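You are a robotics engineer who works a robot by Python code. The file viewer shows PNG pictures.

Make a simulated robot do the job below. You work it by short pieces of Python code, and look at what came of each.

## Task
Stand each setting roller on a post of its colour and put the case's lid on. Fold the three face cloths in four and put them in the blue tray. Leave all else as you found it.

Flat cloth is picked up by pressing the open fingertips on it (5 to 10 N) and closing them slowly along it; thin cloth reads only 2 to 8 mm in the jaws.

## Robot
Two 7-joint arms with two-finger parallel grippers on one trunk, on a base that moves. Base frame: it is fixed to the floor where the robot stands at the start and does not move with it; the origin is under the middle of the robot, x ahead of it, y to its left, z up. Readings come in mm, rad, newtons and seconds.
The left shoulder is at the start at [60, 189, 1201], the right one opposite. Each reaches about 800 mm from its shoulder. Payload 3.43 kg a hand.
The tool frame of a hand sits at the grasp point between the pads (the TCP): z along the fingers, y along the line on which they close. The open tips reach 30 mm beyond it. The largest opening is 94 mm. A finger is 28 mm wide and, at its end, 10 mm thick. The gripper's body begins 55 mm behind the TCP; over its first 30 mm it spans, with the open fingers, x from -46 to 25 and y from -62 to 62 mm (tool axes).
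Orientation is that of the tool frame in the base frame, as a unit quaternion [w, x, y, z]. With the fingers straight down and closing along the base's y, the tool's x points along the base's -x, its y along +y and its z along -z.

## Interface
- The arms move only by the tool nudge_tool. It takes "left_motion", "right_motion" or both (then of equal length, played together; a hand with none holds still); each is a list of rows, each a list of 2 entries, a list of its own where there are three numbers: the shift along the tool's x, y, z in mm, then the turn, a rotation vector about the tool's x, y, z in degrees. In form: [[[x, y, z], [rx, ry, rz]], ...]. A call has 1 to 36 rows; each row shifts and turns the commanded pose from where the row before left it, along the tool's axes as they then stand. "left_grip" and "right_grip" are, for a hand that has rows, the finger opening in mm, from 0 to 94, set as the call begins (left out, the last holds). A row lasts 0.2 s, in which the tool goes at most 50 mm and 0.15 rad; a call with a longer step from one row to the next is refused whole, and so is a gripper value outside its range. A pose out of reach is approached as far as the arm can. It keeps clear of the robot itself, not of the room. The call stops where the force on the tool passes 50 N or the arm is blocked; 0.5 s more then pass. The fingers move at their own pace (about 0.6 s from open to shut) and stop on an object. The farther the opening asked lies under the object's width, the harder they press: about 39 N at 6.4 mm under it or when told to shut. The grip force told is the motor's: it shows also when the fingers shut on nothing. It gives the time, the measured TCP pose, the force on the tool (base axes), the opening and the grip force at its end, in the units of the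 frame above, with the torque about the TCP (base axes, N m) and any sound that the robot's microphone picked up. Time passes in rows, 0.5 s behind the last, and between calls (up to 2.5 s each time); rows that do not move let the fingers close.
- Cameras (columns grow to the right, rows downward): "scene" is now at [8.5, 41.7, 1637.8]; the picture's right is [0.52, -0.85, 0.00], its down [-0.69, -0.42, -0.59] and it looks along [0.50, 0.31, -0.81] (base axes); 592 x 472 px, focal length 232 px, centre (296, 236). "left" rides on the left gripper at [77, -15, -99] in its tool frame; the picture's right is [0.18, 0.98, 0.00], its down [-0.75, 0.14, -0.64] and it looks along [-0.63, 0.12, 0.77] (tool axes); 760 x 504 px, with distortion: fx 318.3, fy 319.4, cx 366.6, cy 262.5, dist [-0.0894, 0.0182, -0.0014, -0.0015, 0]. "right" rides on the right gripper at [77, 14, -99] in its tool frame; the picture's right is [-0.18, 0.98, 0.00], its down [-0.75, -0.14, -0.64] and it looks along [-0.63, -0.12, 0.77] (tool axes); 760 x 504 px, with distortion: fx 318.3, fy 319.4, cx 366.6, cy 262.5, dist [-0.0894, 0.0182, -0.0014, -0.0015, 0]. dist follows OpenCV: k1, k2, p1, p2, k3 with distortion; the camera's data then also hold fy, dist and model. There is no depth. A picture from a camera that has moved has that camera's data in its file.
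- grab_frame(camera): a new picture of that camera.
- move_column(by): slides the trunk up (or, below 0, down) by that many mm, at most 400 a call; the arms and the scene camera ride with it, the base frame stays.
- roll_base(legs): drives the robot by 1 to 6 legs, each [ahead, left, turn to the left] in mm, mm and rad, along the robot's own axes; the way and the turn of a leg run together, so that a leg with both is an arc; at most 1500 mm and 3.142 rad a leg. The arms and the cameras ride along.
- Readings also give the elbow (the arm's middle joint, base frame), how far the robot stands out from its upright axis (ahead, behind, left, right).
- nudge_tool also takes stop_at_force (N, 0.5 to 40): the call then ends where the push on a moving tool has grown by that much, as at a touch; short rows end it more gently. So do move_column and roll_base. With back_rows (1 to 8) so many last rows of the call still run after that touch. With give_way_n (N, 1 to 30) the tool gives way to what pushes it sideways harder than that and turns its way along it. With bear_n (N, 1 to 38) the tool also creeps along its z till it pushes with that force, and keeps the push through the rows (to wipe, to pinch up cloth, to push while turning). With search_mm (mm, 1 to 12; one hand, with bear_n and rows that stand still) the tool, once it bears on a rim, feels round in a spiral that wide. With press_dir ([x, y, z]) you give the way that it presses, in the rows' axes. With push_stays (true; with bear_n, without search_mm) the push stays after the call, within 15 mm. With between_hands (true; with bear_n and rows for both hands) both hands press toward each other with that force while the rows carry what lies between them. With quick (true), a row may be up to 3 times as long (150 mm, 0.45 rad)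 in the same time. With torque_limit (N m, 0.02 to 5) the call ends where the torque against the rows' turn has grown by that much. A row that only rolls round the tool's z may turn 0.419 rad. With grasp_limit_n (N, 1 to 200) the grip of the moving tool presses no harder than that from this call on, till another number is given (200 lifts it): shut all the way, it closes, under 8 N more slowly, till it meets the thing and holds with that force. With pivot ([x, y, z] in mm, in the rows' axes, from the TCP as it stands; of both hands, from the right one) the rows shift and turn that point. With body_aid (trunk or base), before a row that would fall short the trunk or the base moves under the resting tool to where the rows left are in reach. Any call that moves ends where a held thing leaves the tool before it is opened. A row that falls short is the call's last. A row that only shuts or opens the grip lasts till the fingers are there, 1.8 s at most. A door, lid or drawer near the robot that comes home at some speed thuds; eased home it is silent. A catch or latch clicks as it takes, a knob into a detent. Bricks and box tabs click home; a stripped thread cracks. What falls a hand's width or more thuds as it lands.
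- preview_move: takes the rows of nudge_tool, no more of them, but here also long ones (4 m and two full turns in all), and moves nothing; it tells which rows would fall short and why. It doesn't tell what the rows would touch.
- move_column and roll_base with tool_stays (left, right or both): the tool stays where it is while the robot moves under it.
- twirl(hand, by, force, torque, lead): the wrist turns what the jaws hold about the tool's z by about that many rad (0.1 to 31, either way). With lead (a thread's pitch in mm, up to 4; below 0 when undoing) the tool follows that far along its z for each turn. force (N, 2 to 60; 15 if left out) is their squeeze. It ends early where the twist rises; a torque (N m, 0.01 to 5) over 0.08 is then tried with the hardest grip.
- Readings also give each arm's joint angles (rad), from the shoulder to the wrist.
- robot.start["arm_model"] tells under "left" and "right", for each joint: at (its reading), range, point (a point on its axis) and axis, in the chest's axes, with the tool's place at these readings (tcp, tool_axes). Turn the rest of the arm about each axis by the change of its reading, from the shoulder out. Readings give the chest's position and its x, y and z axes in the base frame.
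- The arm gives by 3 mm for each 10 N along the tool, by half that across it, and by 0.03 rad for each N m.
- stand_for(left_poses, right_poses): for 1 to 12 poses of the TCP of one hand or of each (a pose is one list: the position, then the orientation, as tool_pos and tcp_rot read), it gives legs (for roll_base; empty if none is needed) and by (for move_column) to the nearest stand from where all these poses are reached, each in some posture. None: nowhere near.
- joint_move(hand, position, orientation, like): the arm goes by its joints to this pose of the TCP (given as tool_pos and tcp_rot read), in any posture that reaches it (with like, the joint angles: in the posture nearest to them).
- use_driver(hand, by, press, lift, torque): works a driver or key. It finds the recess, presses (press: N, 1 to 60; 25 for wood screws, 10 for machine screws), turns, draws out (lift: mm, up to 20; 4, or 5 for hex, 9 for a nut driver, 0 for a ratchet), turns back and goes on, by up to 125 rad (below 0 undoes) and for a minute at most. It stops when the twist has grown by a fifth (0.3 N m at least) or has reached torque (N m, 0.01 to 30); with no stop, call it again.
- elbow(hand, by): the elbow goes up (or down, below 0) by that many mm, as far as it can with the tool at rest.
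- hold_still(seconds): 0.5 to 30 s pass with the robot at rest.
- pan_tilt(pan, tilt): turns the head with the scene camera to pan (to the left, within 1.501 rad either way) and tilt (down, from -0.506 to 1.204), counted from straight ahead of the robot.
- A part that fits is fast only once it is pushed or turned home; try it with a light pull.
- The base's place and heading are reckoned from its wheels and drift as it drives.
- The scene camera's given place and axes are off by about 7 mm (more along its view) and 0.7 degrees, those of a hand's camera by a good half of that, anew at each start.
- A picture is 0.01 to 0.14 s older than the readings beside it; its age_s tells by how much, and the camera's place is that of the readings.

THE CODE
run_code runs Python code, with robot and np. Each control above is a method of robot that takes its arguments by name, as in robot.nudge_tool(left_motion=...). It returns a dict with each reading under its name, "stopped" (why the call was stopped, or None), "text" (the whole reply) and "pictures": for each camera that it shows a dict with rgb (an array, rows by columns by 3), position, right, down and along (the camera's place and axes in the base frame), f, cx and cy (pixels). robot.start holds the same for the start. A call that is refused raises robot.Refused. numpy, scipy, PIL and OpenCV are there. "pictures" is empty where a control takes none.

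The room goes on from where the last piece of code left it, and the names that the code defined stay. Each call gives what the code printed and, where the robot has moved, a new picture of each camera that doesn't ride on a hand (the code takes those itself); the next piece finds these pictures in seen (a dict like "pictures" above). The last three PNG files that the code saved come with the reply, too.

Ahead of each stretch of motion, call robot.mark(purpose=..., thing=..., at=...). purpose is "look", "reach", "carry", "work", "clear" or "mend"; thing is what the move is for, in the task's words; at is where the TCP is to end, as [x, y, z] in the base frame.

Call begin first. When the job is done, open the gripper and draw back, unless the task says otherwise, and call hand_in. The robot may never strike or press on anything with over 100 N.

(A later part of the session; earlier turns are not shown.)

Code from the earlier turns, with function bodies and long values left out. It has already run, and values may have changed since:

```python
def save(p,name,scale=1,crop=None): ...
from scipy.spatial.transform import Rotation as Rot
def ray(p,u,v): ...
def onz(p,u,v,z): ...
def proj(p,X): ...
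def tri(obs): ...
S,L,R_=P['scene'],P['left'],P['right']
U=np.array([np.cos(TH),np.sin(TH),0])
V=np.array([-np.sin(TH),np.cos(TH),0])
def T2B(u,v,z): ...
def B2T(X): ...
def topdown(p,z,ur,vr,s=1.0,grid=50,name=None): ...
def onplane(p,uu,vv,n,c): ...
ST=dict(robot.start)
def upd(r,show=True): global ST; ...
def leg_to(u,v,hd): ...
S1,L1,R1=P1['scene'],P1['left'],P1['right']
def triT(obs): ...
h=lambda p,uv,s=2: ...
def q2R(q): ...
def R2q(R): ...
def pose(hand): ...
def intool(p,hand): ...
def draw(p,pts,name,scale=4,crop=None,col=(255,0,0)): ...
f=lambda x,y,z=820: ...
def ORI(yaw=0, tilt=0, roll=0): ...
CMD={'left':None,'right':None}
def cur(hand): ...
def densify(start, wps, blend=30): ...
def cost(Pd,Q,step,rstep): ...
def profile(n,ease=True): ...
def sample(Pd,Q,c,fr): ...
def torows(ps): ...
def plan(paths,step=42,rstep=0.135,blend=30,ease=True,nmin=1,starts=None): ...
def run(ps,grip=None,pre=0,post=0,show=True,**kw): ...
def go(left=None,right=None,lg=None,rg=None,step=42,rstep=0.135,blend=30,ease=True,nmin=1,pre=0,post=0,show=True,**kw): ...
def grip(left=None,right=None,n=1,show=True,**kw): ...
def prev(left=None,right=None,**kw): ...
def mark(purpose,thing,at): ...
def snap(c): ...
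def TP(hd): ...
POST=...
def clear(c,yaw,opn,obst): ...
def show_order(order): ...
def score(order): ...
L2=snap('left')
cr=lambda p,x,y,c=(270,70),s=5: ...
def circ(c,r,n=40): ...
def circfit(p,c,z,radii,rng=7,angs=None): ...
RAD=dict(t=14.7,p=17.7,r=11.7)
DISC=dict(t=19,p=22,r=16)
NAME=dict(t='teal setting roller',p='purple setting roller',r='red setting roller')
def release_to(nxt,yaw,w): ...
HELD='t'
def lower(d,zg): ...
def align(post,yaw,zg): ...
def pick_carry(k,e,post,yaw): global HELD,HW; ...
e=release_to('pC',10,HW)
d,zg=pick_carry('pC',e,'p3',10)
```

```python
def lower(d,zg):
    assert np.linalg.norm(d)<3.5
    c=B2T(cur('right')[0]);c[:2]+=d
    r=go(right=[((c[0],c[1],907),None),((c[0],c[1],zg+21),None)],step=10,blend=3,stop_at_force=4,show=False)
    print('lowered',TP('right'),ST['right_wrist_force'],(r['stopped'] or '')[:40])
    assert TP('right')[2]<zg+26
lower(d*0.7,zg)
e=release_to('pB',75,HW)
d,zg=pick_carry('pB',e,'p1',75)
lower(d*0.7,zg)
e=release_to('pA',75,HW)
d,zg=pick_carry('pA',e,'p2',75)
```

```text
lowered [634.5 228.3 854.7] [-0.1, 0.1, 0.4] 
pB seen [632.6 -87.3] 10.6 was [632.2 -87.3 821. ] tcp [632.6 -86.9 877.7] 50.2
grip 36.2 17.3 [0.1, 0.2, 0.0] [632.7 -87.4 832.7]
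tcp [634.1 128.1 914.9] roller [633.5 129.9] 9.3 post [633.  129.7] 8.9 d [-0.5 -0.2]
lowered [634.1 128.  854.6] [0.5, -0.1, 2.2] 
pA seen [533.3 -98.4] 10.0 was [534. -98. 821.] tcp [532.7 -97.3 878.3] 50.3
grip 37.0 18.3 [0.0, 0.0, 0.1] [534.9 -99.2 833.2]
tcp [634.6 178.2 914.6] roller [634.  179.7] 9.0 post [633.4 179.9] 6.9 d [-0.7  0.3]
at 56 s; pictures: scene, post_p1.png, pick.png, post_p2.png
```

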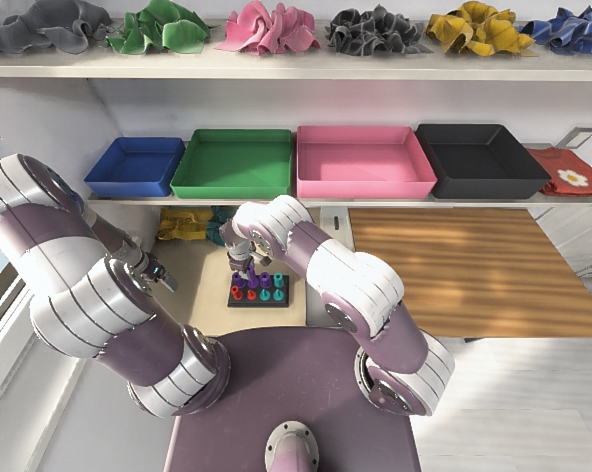

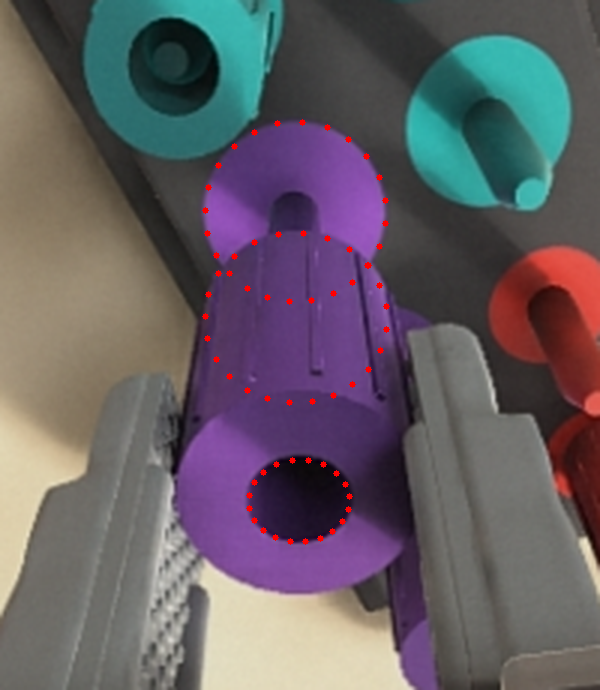

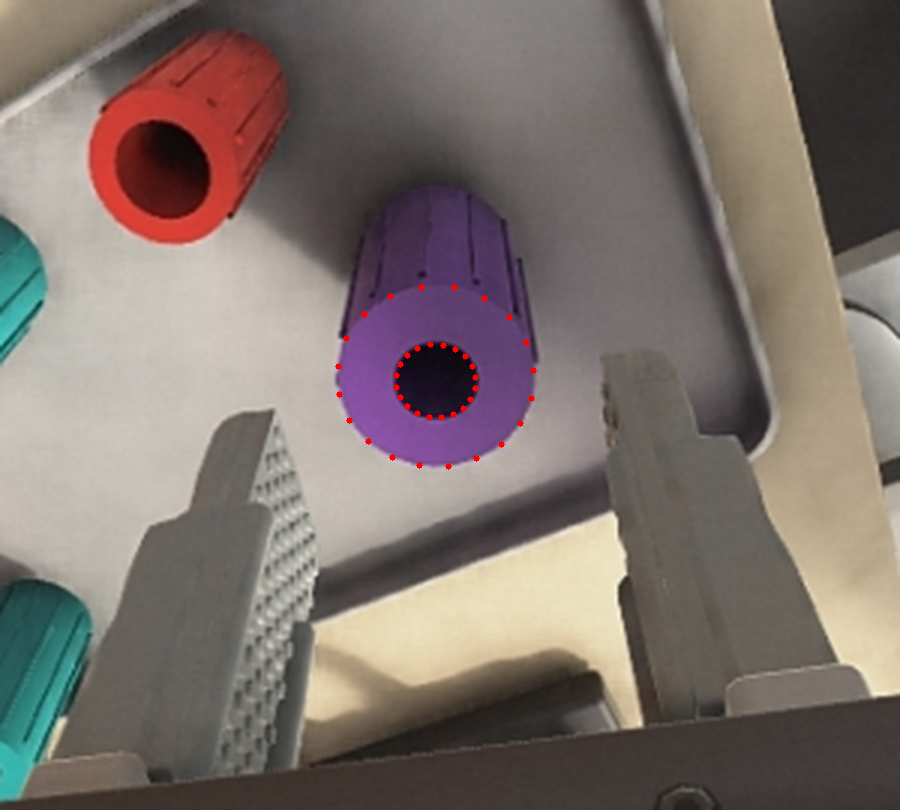

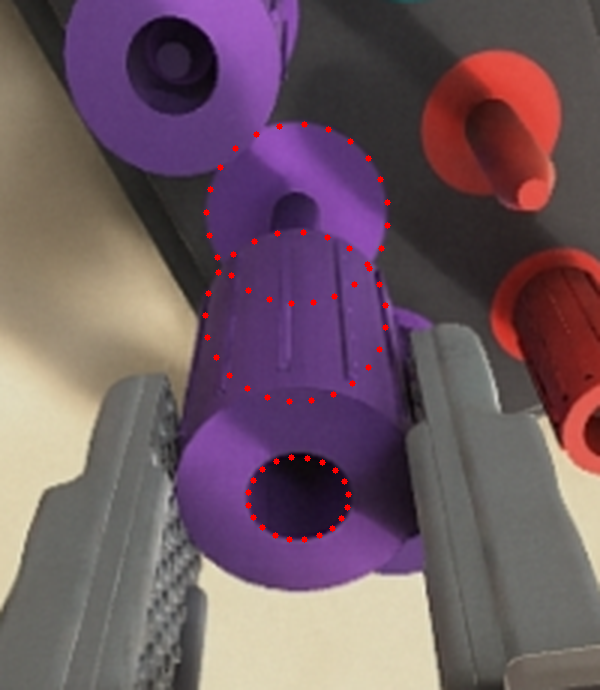

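```python
lower(d*0.7,zg)
e=release_to('rA',0,HW); Ra=snap('right')
d,zg=pick_carry('rA',e,'r1',0)
lower(d*0.7,zg)
e=release_to('tC',0,HW); Rb=snap('right');Sb=snap('scene')
d,zg=pick_carry('tC',e,'t2',0)
save(Rb,'r.png',2)
```

```text
lowered [633.8 177.8 855.1] [0.1, -0.1, 0.4] 
rA seen [ 559.6 -152.8] 9.0 was [ 557.5 -149.   821. ] tcp [ 556.2 -149.1  877.4] 43.0
grip 24.8 18.1 [0.3, 0.3, 2.1] [ 560.3 -153.6  832.8]
tcp [584.3 178.2 915.2] roller [584.7 178.3] 8.1 post [587.4 178.5] 10.5 d [2.6 0.3]
lowered [585.8 178.9 855.4] [0.1, 0.1, -0.1] stopped in row 8 (right hand): the force
tC seen [692.6 -56.1] 10.7 was [689.5 -54.  821. ] tcp [690.9 -53.6 877.9] 44.8
grip 30.8 18.5 [0.1, 0.1, 0.0] [692.6 -57.9 833.2]
tcp [585.8 126.8 914.8] roller [586.3 126.9] 8.6 post [587.  128.3] 10.7 d [0.7 1.4]
at 78 s; pictures: scene, pick.png, post_t2.png, r.png
```

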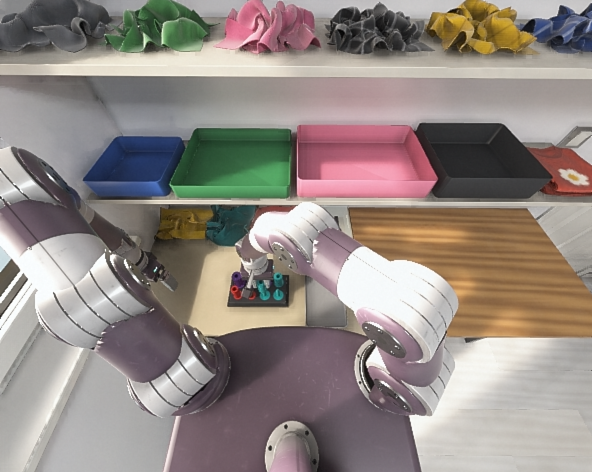

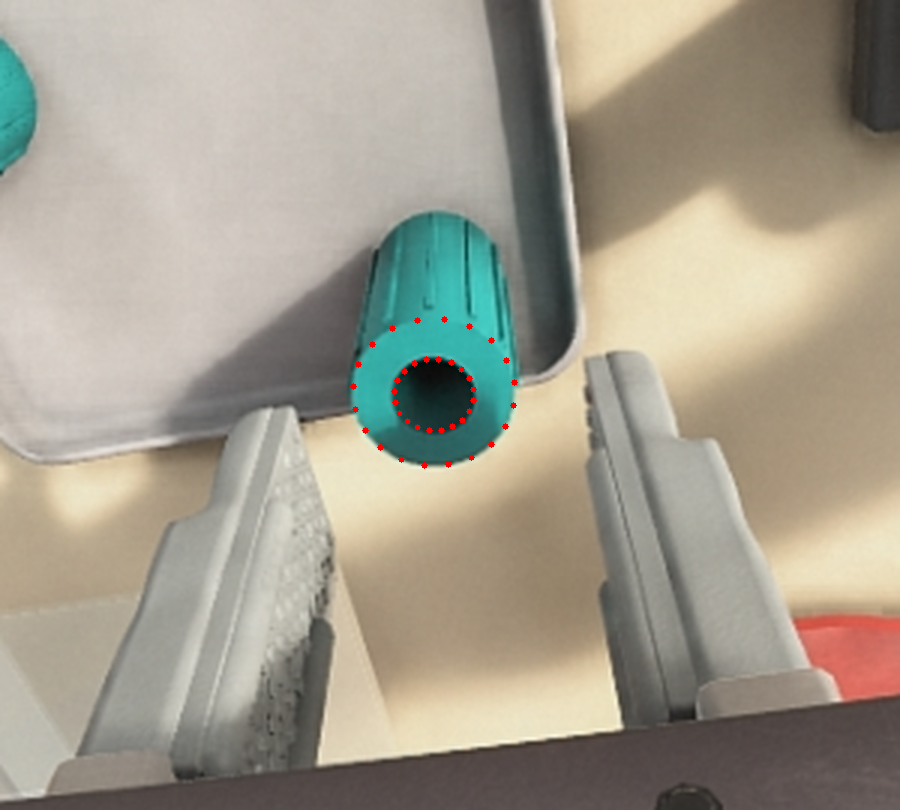

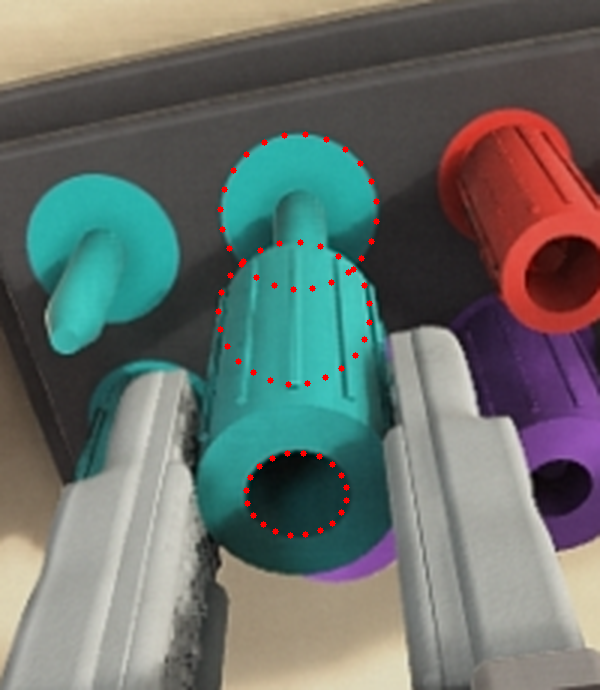

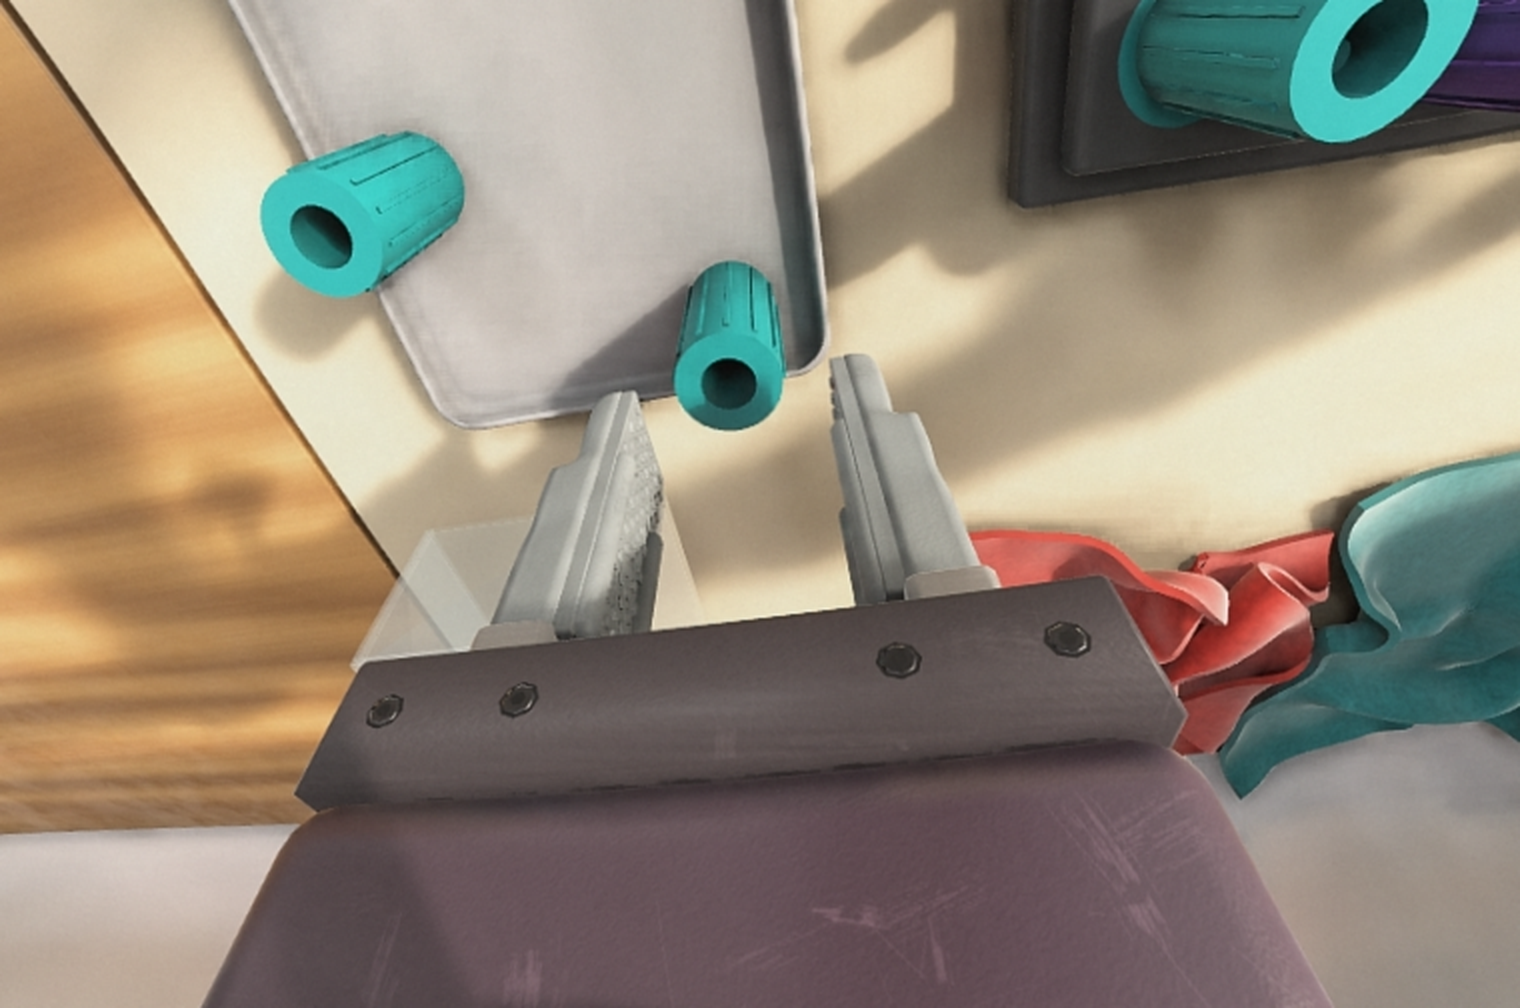

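```python
lower(d*0.7,zg)
e=release_to('tB',45,HW); Rc=snap('right')
d,zg=pick_carry('tB',e,'t1',45)
lower(d*0.7,zg)
Rd_=snap('right');Sd=snap('scene')
save(Rc,'r.png',2);save(Sd,'s.png',6,(150,110,400,330))
```

```text
lowered [586.3 128.2 855.3] [0.1, 0.2, -0.5] stopped in row 8 (right hand): the force
tB seen [ 631.9 -145.4] 10.2 was [ 630.5 -144.3  821. ] tcp [ 630.9 -144.   877.8] 44.8
grip 30.8 18.2 [0.1, -0.5, 1.3] [ 632.1 -145.6  833.5]
tcp [584.8  78.  914.7] roller [585.6  79.5] 7.9 post [584.9  80. ] 9.9 d [-0.7  0.5]
lowered [584.3  78.5 855.5] [-0.2, 0.0, -0.4] stopped in row 8 (right hand): the force
at 92 s; pictures: scene, post_t1.png, r.png, s.png
```

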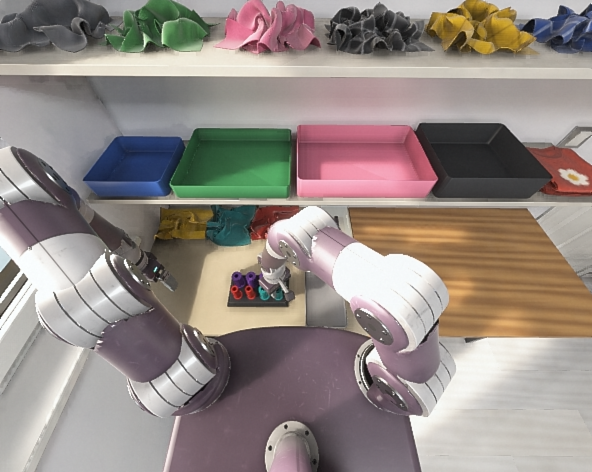

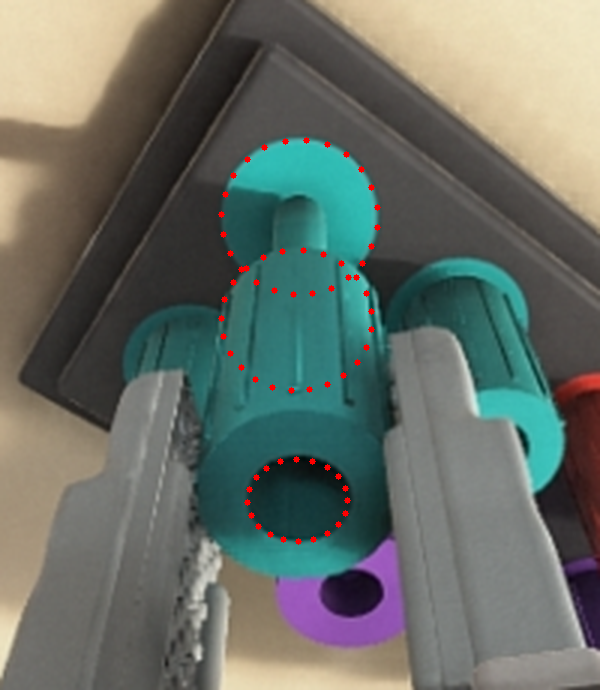

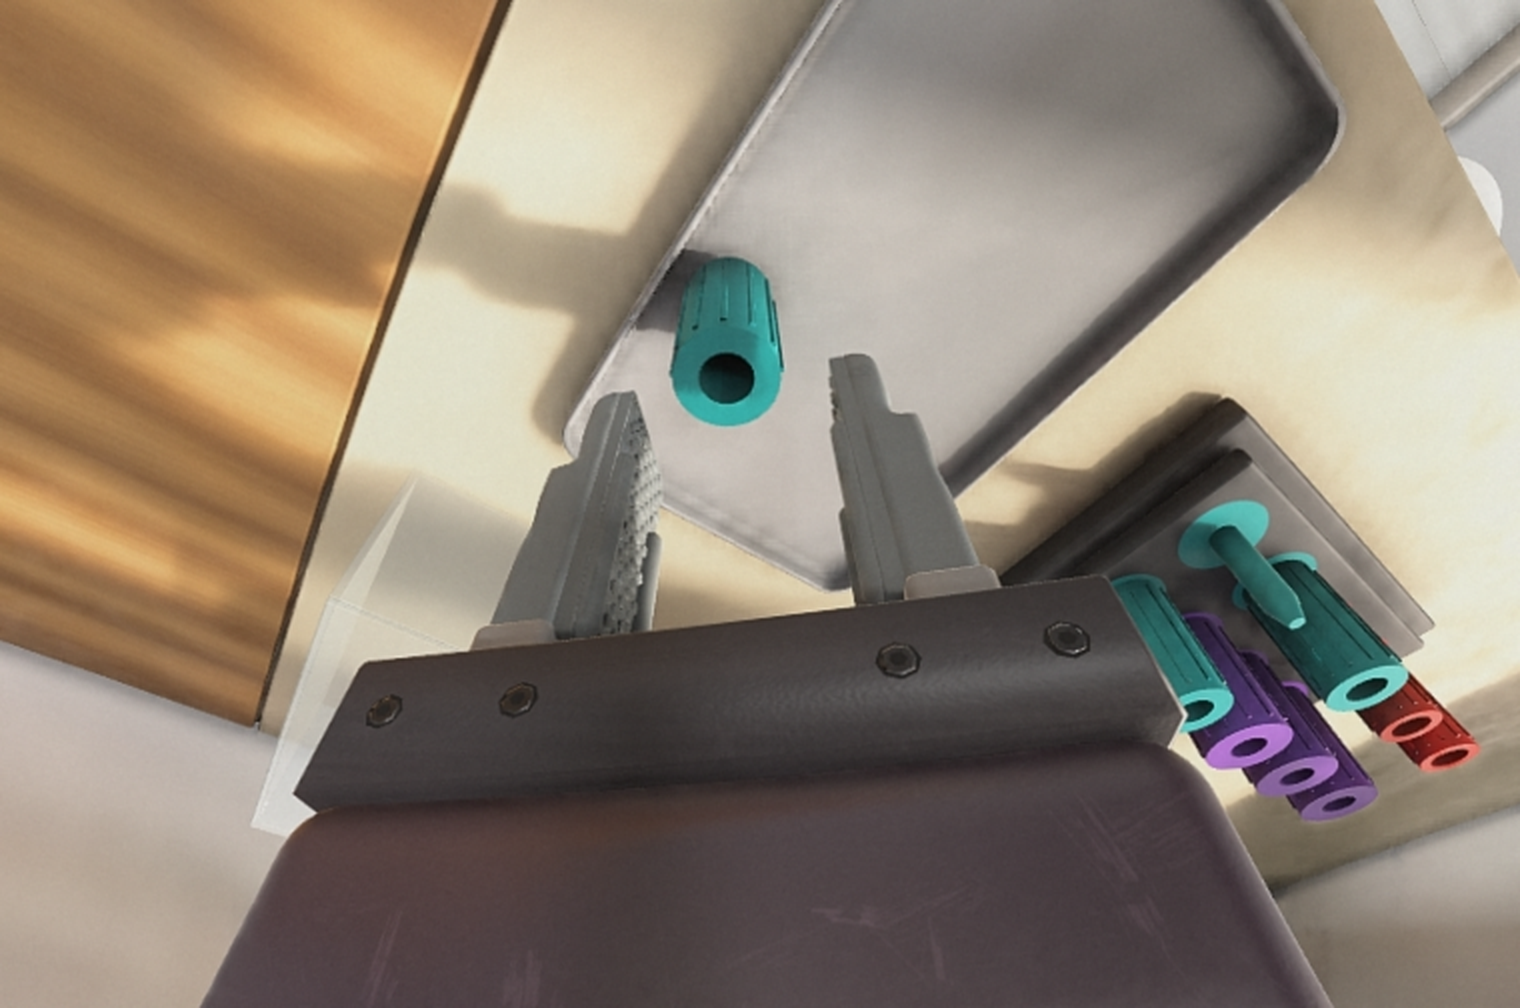

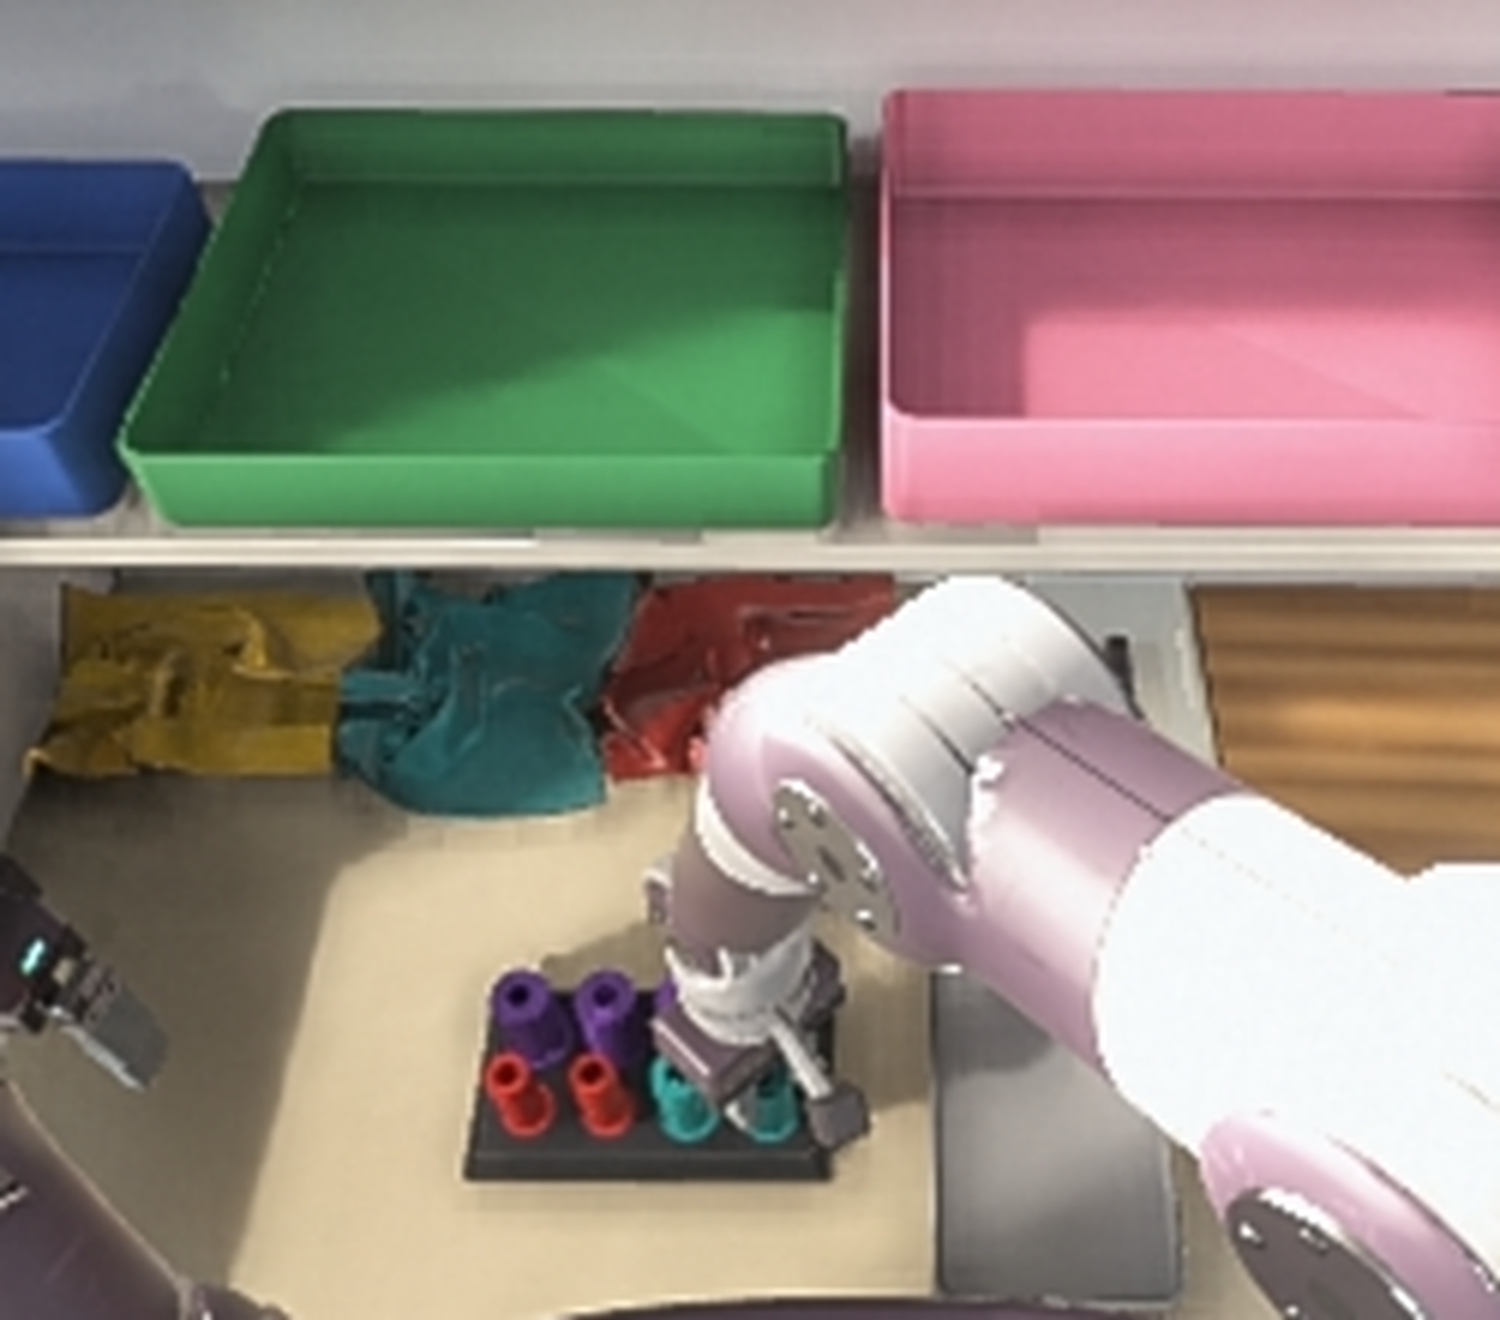

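```python
print('lid near-right bottom',triT([h(Rb,(428,530)),h(Rc,(415,477))]),B2T(onz(*h(Rb,(428,530)),755)),B2T(onz(*h(Rc,(415,477)),755)))
print('lid near-right top',triT([h(Rb,(352,665)),h(Rc,(328,600))]))
print('lid far-right top',B2T(onz(*h(Rc,(251,826)),838)))
print('lid near-left bottom',B2T(onz(*h(R1,(681,594)),755)),B2T(onz(*h(L1,(90,456)),755)))
print('lid far-left bottom',B2T(onz(*h(L2,(155,725)),755)),B2T(onz(*h(L1,(208,670)),755)))
print('back wall',B2T(onz(*h(Rc,(259,725)),755)),B2T(onz(*h(Rb,(100,832)),755)),B2T(onz(*h(L1,(170,703)),755)))
print('left wall',B2T(onz(*h(L2,(1240,10)),755)),B2T(onz(*h(L2,(1062,495)),755)))
print('sill',triT([h(L1,(1268,768)),h(L2,(1110,600))]))
s6=lambda x,y:(Sd,150+(x+.5)/6-.5,110+(y+.5)/6-.5)
print('case corners scene',B2T(onz(*s6(467,1180),755)),B2T(onz(*s6(829,1180),755)),'roller tops',B2T(onz(*s6(507,1074),843)),B2T(onz(*s6(519,995),843)))
print('table back scene',B2T(onz(*s6(1300,588),755)))
print('shelf back',B2T(onplane(*s6(865,185),U,1060)))
for z in(1110,1130,1150): print(z,'front top',B2T(onz(*s6(865,540),z)),'front bottom',B2T(onz(*s6(865,570),z-22)))
print('handle',[B2T(onz(S,190+(x+.5)/7-.5,150+(y+.5)/7-.5,z)) for (x,y,z) in[(1210,248,860),(1208,325,840)]])
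save(Sd,'s.png',8,(70,120,200,250))
save(S,'s2.png',8,(155,80,290,170))
save(Rd_,'r.png',2)
```

```text
lid near-right bottom (array([ 770.1, -212.8,  759.5]), [0.3, 0.3]) [ 772.9 -216.1  755. ] [ 774.8 -213.4  755. ]
lid near-right top (array([ 770.6, -215.2,  834.4]), [1.0, 1.0])
lid far-right top [ 974.1 -214.2  838. ]
lid near-left bottom [ 775.1 -100.   755. ] [ 774.9 -105.1  755. ]
lid far-left bottom [ 994.5 -111.4  755. ] [ 988.5 -103.   755. ]
back wall [1037.9 -244.1  755. ] [1047. -707.  755.] [1049.7 -158.7  755. ]
left wall [470.4 640.8 755. ] [714.3 643.9 755. ]
sill (array([735.7, 618.6, 870.6]), [35.4, 35.4])
case corners scene [567.  278.3 755. ] [566.   48.4 755. ] roller tops [601.1 239.1 843. ] [652.9 239.4 843. ]
table back scene [1071.2 -342.6  755. ]
shelf back [1060.    23.5 1135.3]
1110 front top [ 780.5   23.4 1110. ] front bottom [ 780.    23.6 1088. ]
1130 front top [ 760.9   23.3 1130. ] front bottom [ 761.2   23.4 1108. ]
1150 front top [ 741.2   23.1 1150. ] front bottom [ 742.4   23.3 1128. ]
handle [array([ 938.1, -153.7,  860. ]), array([ 881.9, -156.2,  840. ])]
at 92 s; pictures: s.png, s2.png, r.png
```

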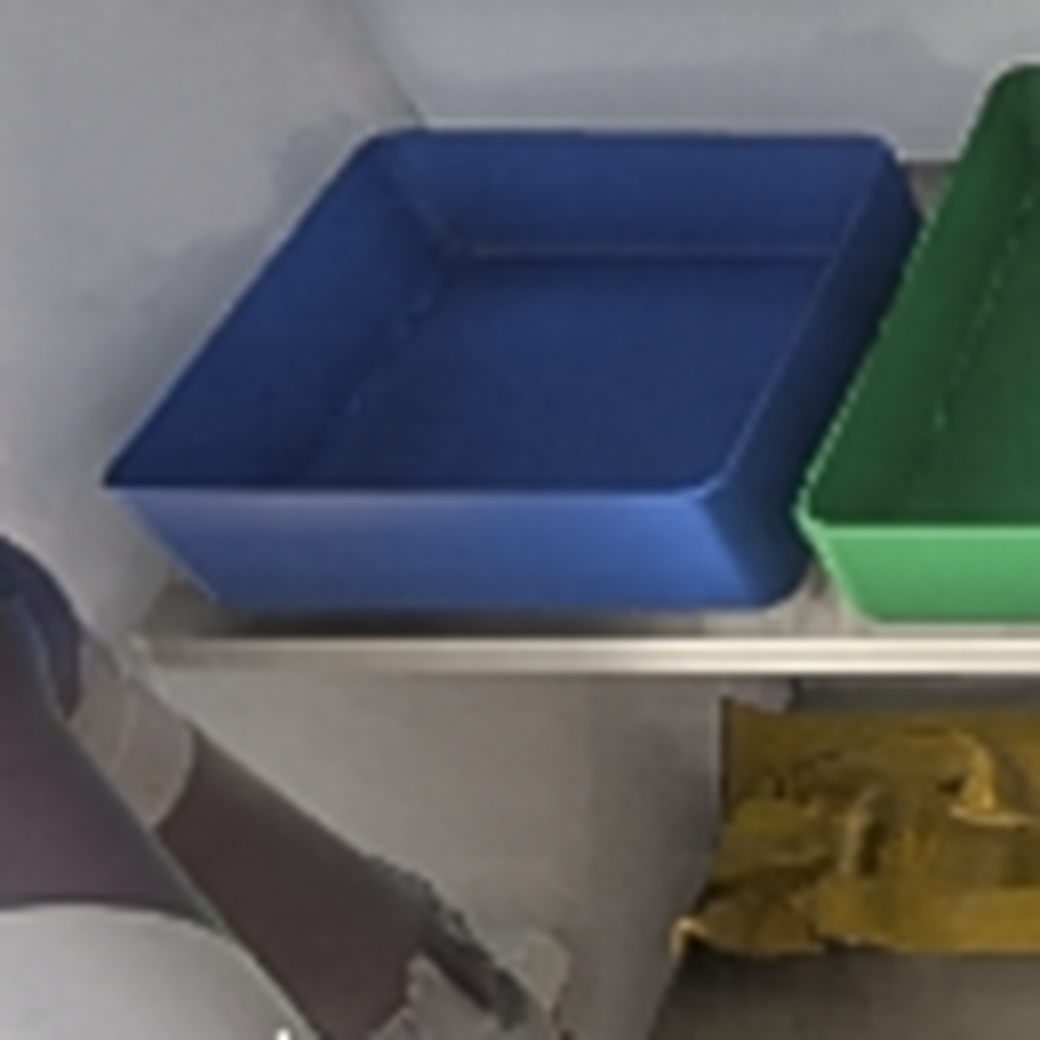

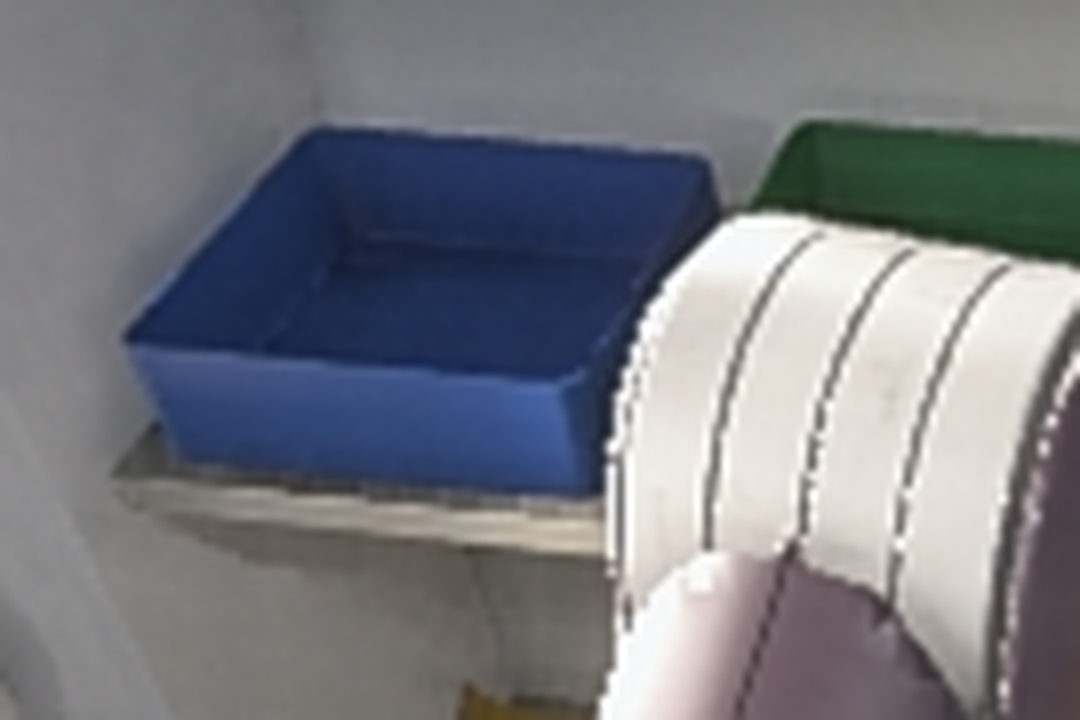

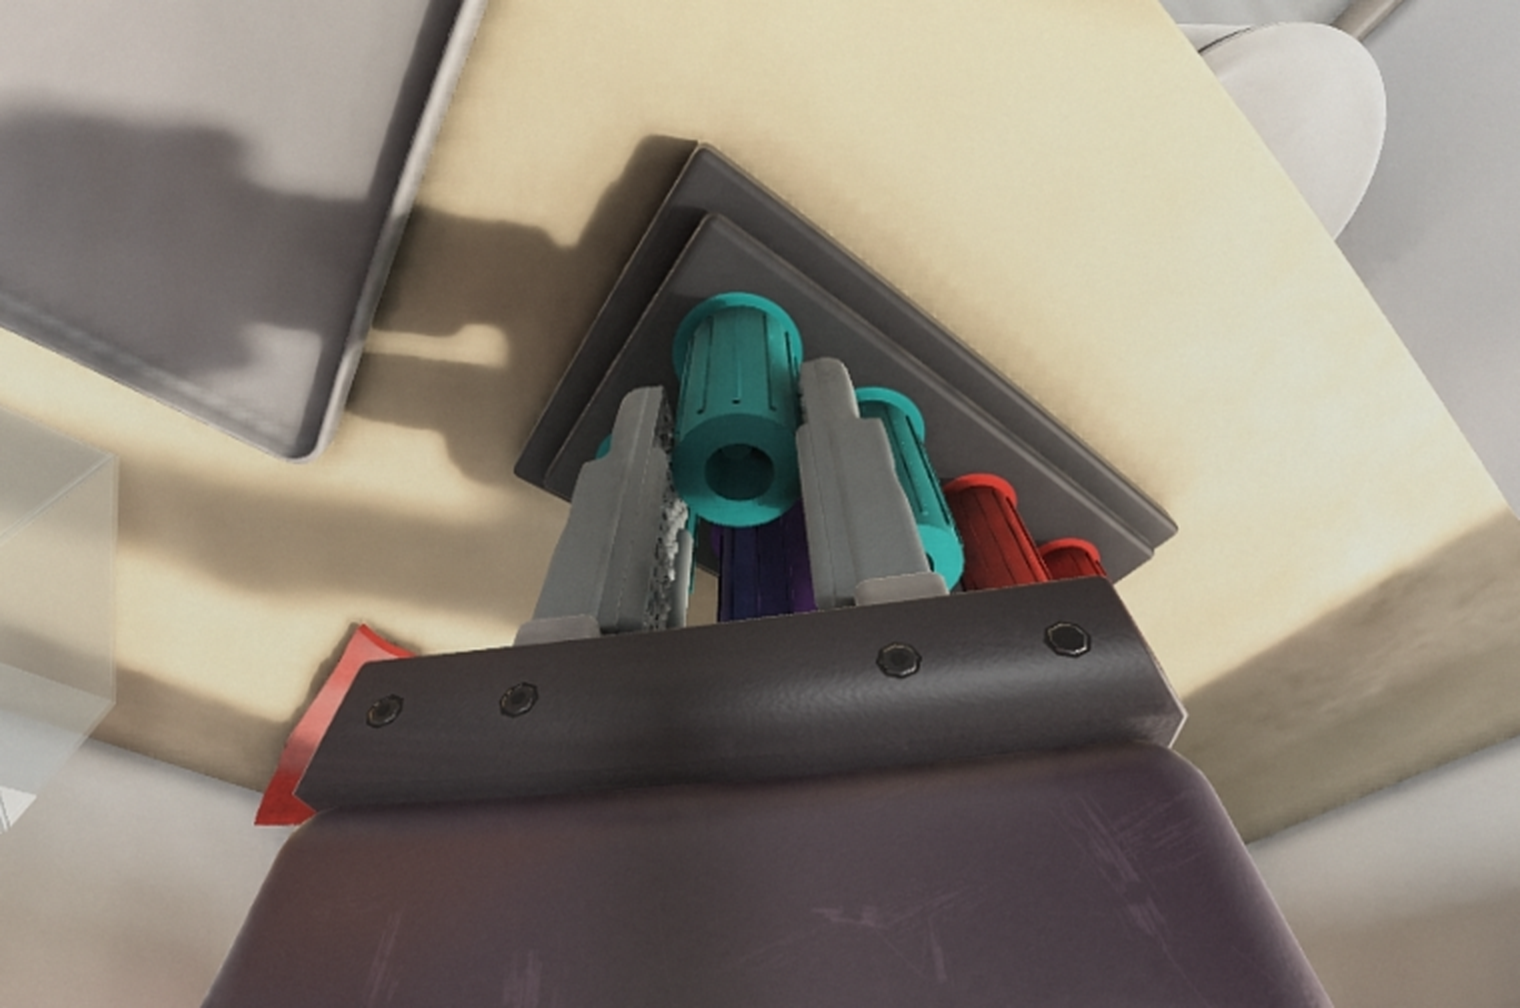

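```python
from scipy.optimize import least_squares
AM=robot.start['arm_model']
def fk(hand,q,st=None):
    st=st or ST;m=AM[hand];Rm=np.eye(3);t=np.zeros(3);pts=[]
    for i in range(7):
        p=np.array(m['point'][i]);pts.append(Rm@p+t)
        Ri=Rot.from_rotvec(np.array(m['axis'][i])*(q[i]-m['at'][i])).as_matrix()
        t=t+Rm@(p-Ri@p);Rm=Rm@Ri
    pts.append(Rm@np.array(m['tcp'])+t)
    C=np.array(st['chest axes']).T;c=np.array(st['chest position'])
    return np.array([C@p+c for p in pts]),C@Rm@np.array(m['tool_axes']).T
def ik(hand,p,R,q0,st=None):
    m=AM[hand];lo,hi=np.array(m['range']).T
    def f(q):
        P_,R_2=fk(hand,q,st)
        return np.concatenate([P_[-1]-p,300*Rot.from_matrix(R.T@R_2).as_rotvec(),3*(q-q0)])
    s=least_squares(f,np.clip(q0,lo+.031,hi-.031),bounds=(lo+.03,hi-.03));return s.x,np.linalg.norm(s.fun[:6])
def shelfclear(P_,edge=(748,1103)):
    T=np.array([B2T(p) for p in P_]);m=999
    for i,j,r in((3,4,65),(4,5,48),(5,7,45)):
        for a in np.linspace(0,1 if i<5 else .7,12):
            x=T[i]+(T[j]-T[i])*a
            du=max(edge[0]-x[0],0);dz=max(edge[1]-x[2],x[2]-1215,0)
            m=min(m,np.hypot(du,dz)-r)
    return m
def sim(hand,wps,dz=0,blend=30,st=None,q=None,start=None,every=2):
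    st=dict(st or ST);st['chest position']=np.array(st['chest position'])+[0,0,dz]
    q=np.array(ST[hand+'_joint angles']) if q is None else q
    ps=plan({hand:wps},blend=blend,starts={hand:start})[hand]
    for i,(p,R) in enumerate(ps):
        q,e=ik(hand,p,R,q,st);P_,_=fk(hand,q,st)
        if i%every==0 or i==len(ps)-1 or e>2: print(B2T(p),'err %.0f'%e,'q',np.round(q*100).astype(int),'elb',B2T(P_[3]),'wr',B2T(P_[5]),'shelf %.0f'%shelfclear(P_))
    return q
print(B2T(fk('right',ST['right_joint angles'])[0][-1]),TP('right'),ST['right_joint angles'],B2T(ST['chest position']))
# head camera calibration
kp=[(S1,(x+.5)/2.5-.5,(y+.5)/2.5-.5,X) for x,y,X in[(778,769,(525,-43,820)),(819,762,(535,-98.5,820)),(854,747,(559,-152,820)),(845,699,(632,-145.4,820)),(841,666,(688,-147,820))]]
kp+=[(*s6(467,1180),(547,264.5,756)),(*s6(829,1180),(547,40,756)),(*s6(507,1074),(585.5,228,843)),(*s6(519,995),(635.5,228,843)),(*s6(595,1074),(585.5,178,843)),(*s6(1193,588),(1043,-244,756)),(S1,(923+.5)/2.5-.5,(842+.5)/2.5-.5,(455,-243,756))]
def corr(p,x):
    C=np.stack([p['right'],p['down'],p['along']],1);q=dict(p)
    C2=C@Rot.from_rotvec(x[:3]).as_matrix();q['position']=np.array(p['position'])+C@x[3:]
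    q['right'],q['down'],q['along']=C2.T;return q
def res(x): return np.concatenate([np.concatenate([proj(corr(p,x),T2B(*X))[0]-[a,b] for p,a,b,X in kp])/.5,x[:3]/.01,x[3:]/6])
s=least_squares(res,np.zeros(6));SC=s.x;print(np.degrees(SC[:3]),SC[3:],s.fun[:-6]*.5)
Sdc=corr(Sd,SC);Sc=corr(S,SC)
s8=lambda x,y:(Sdc,70+(x+.5)/8-.5,120+(y+.5)/8-.5);t8=lambda x,y:(Sc,155+(x+.5)/8-.5,80+(y+.5)/8-.5)
for nm,a,b in[('blue FL',(105,482),(125,341)),('blue FR',(715,482),(580,374)),('blue BL',(385,133),(312,128)),('blue BR',(888,140),(706,160)),('blue in BL',(455,252),(360,236)),('shelf FL',(128,640),(108,482))]:
    print(nm,triT([s8(*a),t8(*b)]))
print('shelf back',B2T(onplane(*s8(920,162),U,1043)),'FL on wall',B2T(onplane(*s8(128,640),V,642)))
for z in(1120,1140): print(B2T(onz(*s8(600,640),z)),B2T(onz(*s8(600,676),z-22)))
sim('right',[((584,78,910),None),((740,-157,905),ORI(0,45)),((835,-157,900),None),((864,-157,869),None)]);
```

```text
[583.3  78.3 856. ] [584.3  78.5 855.5] [-0.742, 0.536, 1.012, 1.223, -0.005, 0.37, -0.047] [ 250.8   19.1 1194.8]
[-0.6 -0.3 -0.5] [ 8.4  9.  12.8] [ 0.3  0.9 -0.2  0.9  0.4  0.3  0.1  0.4  0.7  0.1  0.2  0.6  0.3  0.9 -0.  -0.6  0.2 -0.5 -0.4 -0.5 -0.4  0.1 -1.  -2.3]
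blue FL (array([ 772.7,  616.8, 1167.5]), [1.2, 1.2])
blue FR (array([ 762.4,  392.8, 1178.3]), [1.5, 1.5])
blue BL (array([1014.4,  636.6, 1152.3]), [2.8, 2.8])
blue BR (array([ 995.8,  408.5, 1161.7]), [2.8, 2.8])
blue in BL (array([ 973.4,  605.6, 1119.8]), [0.4, 0.4])
shelf FL (array([ 757.7,  648.4, 1103.2]), [1.1, 1.1])
shelf back [1043.   422.1 1119.2] FL on wall [ 753.3  642.  1106.8]
[ 742.1  454.2 1120. ] [ 744.7  466.8 1098. ]
[ 723.   436.3 1140. ] [ 726.3  449.2 1118. ]
[584.3  78.5 855.5] err 0 q [-74  54 101 122   0  37  -5] elb [ 487.4   -8.7 1299.9] wr [ 584.2   78.9 1060.5] shelf 121
[594.1  62.9 908.2] err 0 q [-70  33 103 136  -6  36   3] elb [ 472.2  -33.2 1345.3] wr [ 581.2   58.4 1112.7] shelf 119
[631.1   7.1 908.5] err 0 q [-54  13 129 132 -35  18  32] elb [ 465.6  -76.9 1342.9] wr [ 583.8   -6.4 1107.5] shelf 114
[667.  -47.  907.3] err 1 q [ -38   -8  163  114 -111    8  108] elb [ 445.4 -117.3 1322.6] wr [ 584.7  -63.1 1094.6] shelf 108
[ 702.9 -101.2  906.2] err 2 q [ -22   -3  163  116 -283   23  283] elb [ 458.8 -138.1 1314.2] wr [ 587.3 -110.4 1075.3] shelf 103
[ 720.9 -128.2  905.6] err 11 q [ -17    3  163  113 -283   33  288] elb [ 466.  -144.8 1306.3] wr [ 592.1 -124.3 1065.5] shelf 100
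[ 749.  -153.3  904.5] err 16 q [ -11   11  163  100 -283   35  290] elb [ 475.9 -153.3 1292.6] wr [ 612.6 -139.3 1057.1] shelf 86
[ 787.9 -157.   902.5] err 12 q [  -8   23  163   78 -283   29  290] elb [ 487.2 -157.3 1270.8] wr [ 646.4 -145.5 1049.8] shelf 65
[ 826.8 -157.   897.3] err 5 q [  -5   39  163   49 -283   16  287] elb [ 497.1 -161.4 1241.9] wr [ 683.6 -152.4 1043.3] shelf 39
[ 864. -157.  869.] err 0 q [  -4   69  152   22 -283    8  286] elb [ 516.3 -163.7 1196.2] wr [ 719.1 -157.  1014. ] shelf 32
at 92 s; pictures: none, as the robot has not moved
```

```python
t=TP('right')
mark('clear','teal setting roller',(t[0],t[1],905))
grip(right=HW+8,show=False)
mark('reach',"case's lid",(864,-157,869))
go(right=[((t[0],t[1],915),None),((625,-10,960),ORI(27,8)),((690,-110,1015),ORI(9,30)),((735,-157,1030),ORI(0,50))],blend=[18,40,40])
print(ST['right_joint angles'])
r=upd(robot.move_column(by=-120,tool_stays='left'));CMD['right']=None;CMD['left']=None
print(ST['right_joint angles'],ST['left_joint angles'],B2T(ST['left_elbow']))
R6=snap('right');L6=snap('left');S6=corr(snap('scene'),SC)
save(R6,'r.png',2);save(L6,'l.png',2);save(S6,'s.png',5,(120,130,400,340))
```

```text
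t 95.5 stop=None
 left T[559.9 439.2 966.1] F[ 0.  -0.1  0.1] w94.0 g0.1
 right T[ 686.2 -102.9 1009. ] F[-2.7  0.4  1.7] w38.8 g0.1
 | right hand out of reach, approached as far as the arm can: row 9 (row 9: joint 2 at its end (1 is at the shoulder); short by 21.0 mm and 0.105 rad) | right joints allow a turn about the tool's z of: [5.76, -5.76]
[-0.192, -0.307, 1.347, 1.543, -0.543, 0.033, 0.541]
t 98.0 stop=None
 left T[559.8 438.9 966.9] F[-0.1  0.3 -0.1] w94.0 g0.1
 right T[ 685.8 -103.2  888.5] F[-2.6 -0.1  1.7] w38.8 g0.1
[-0.192, -0.311, 1.365, 1.531, -0.55, 0.033, 0.548] [0.754, 0.328, 0.063, 2.072, 0.0, 0.679, -0.927] [ 415.3  303.9 1362.1]
at 98 s; pictures: scene, r.png, l.png, s.png
```

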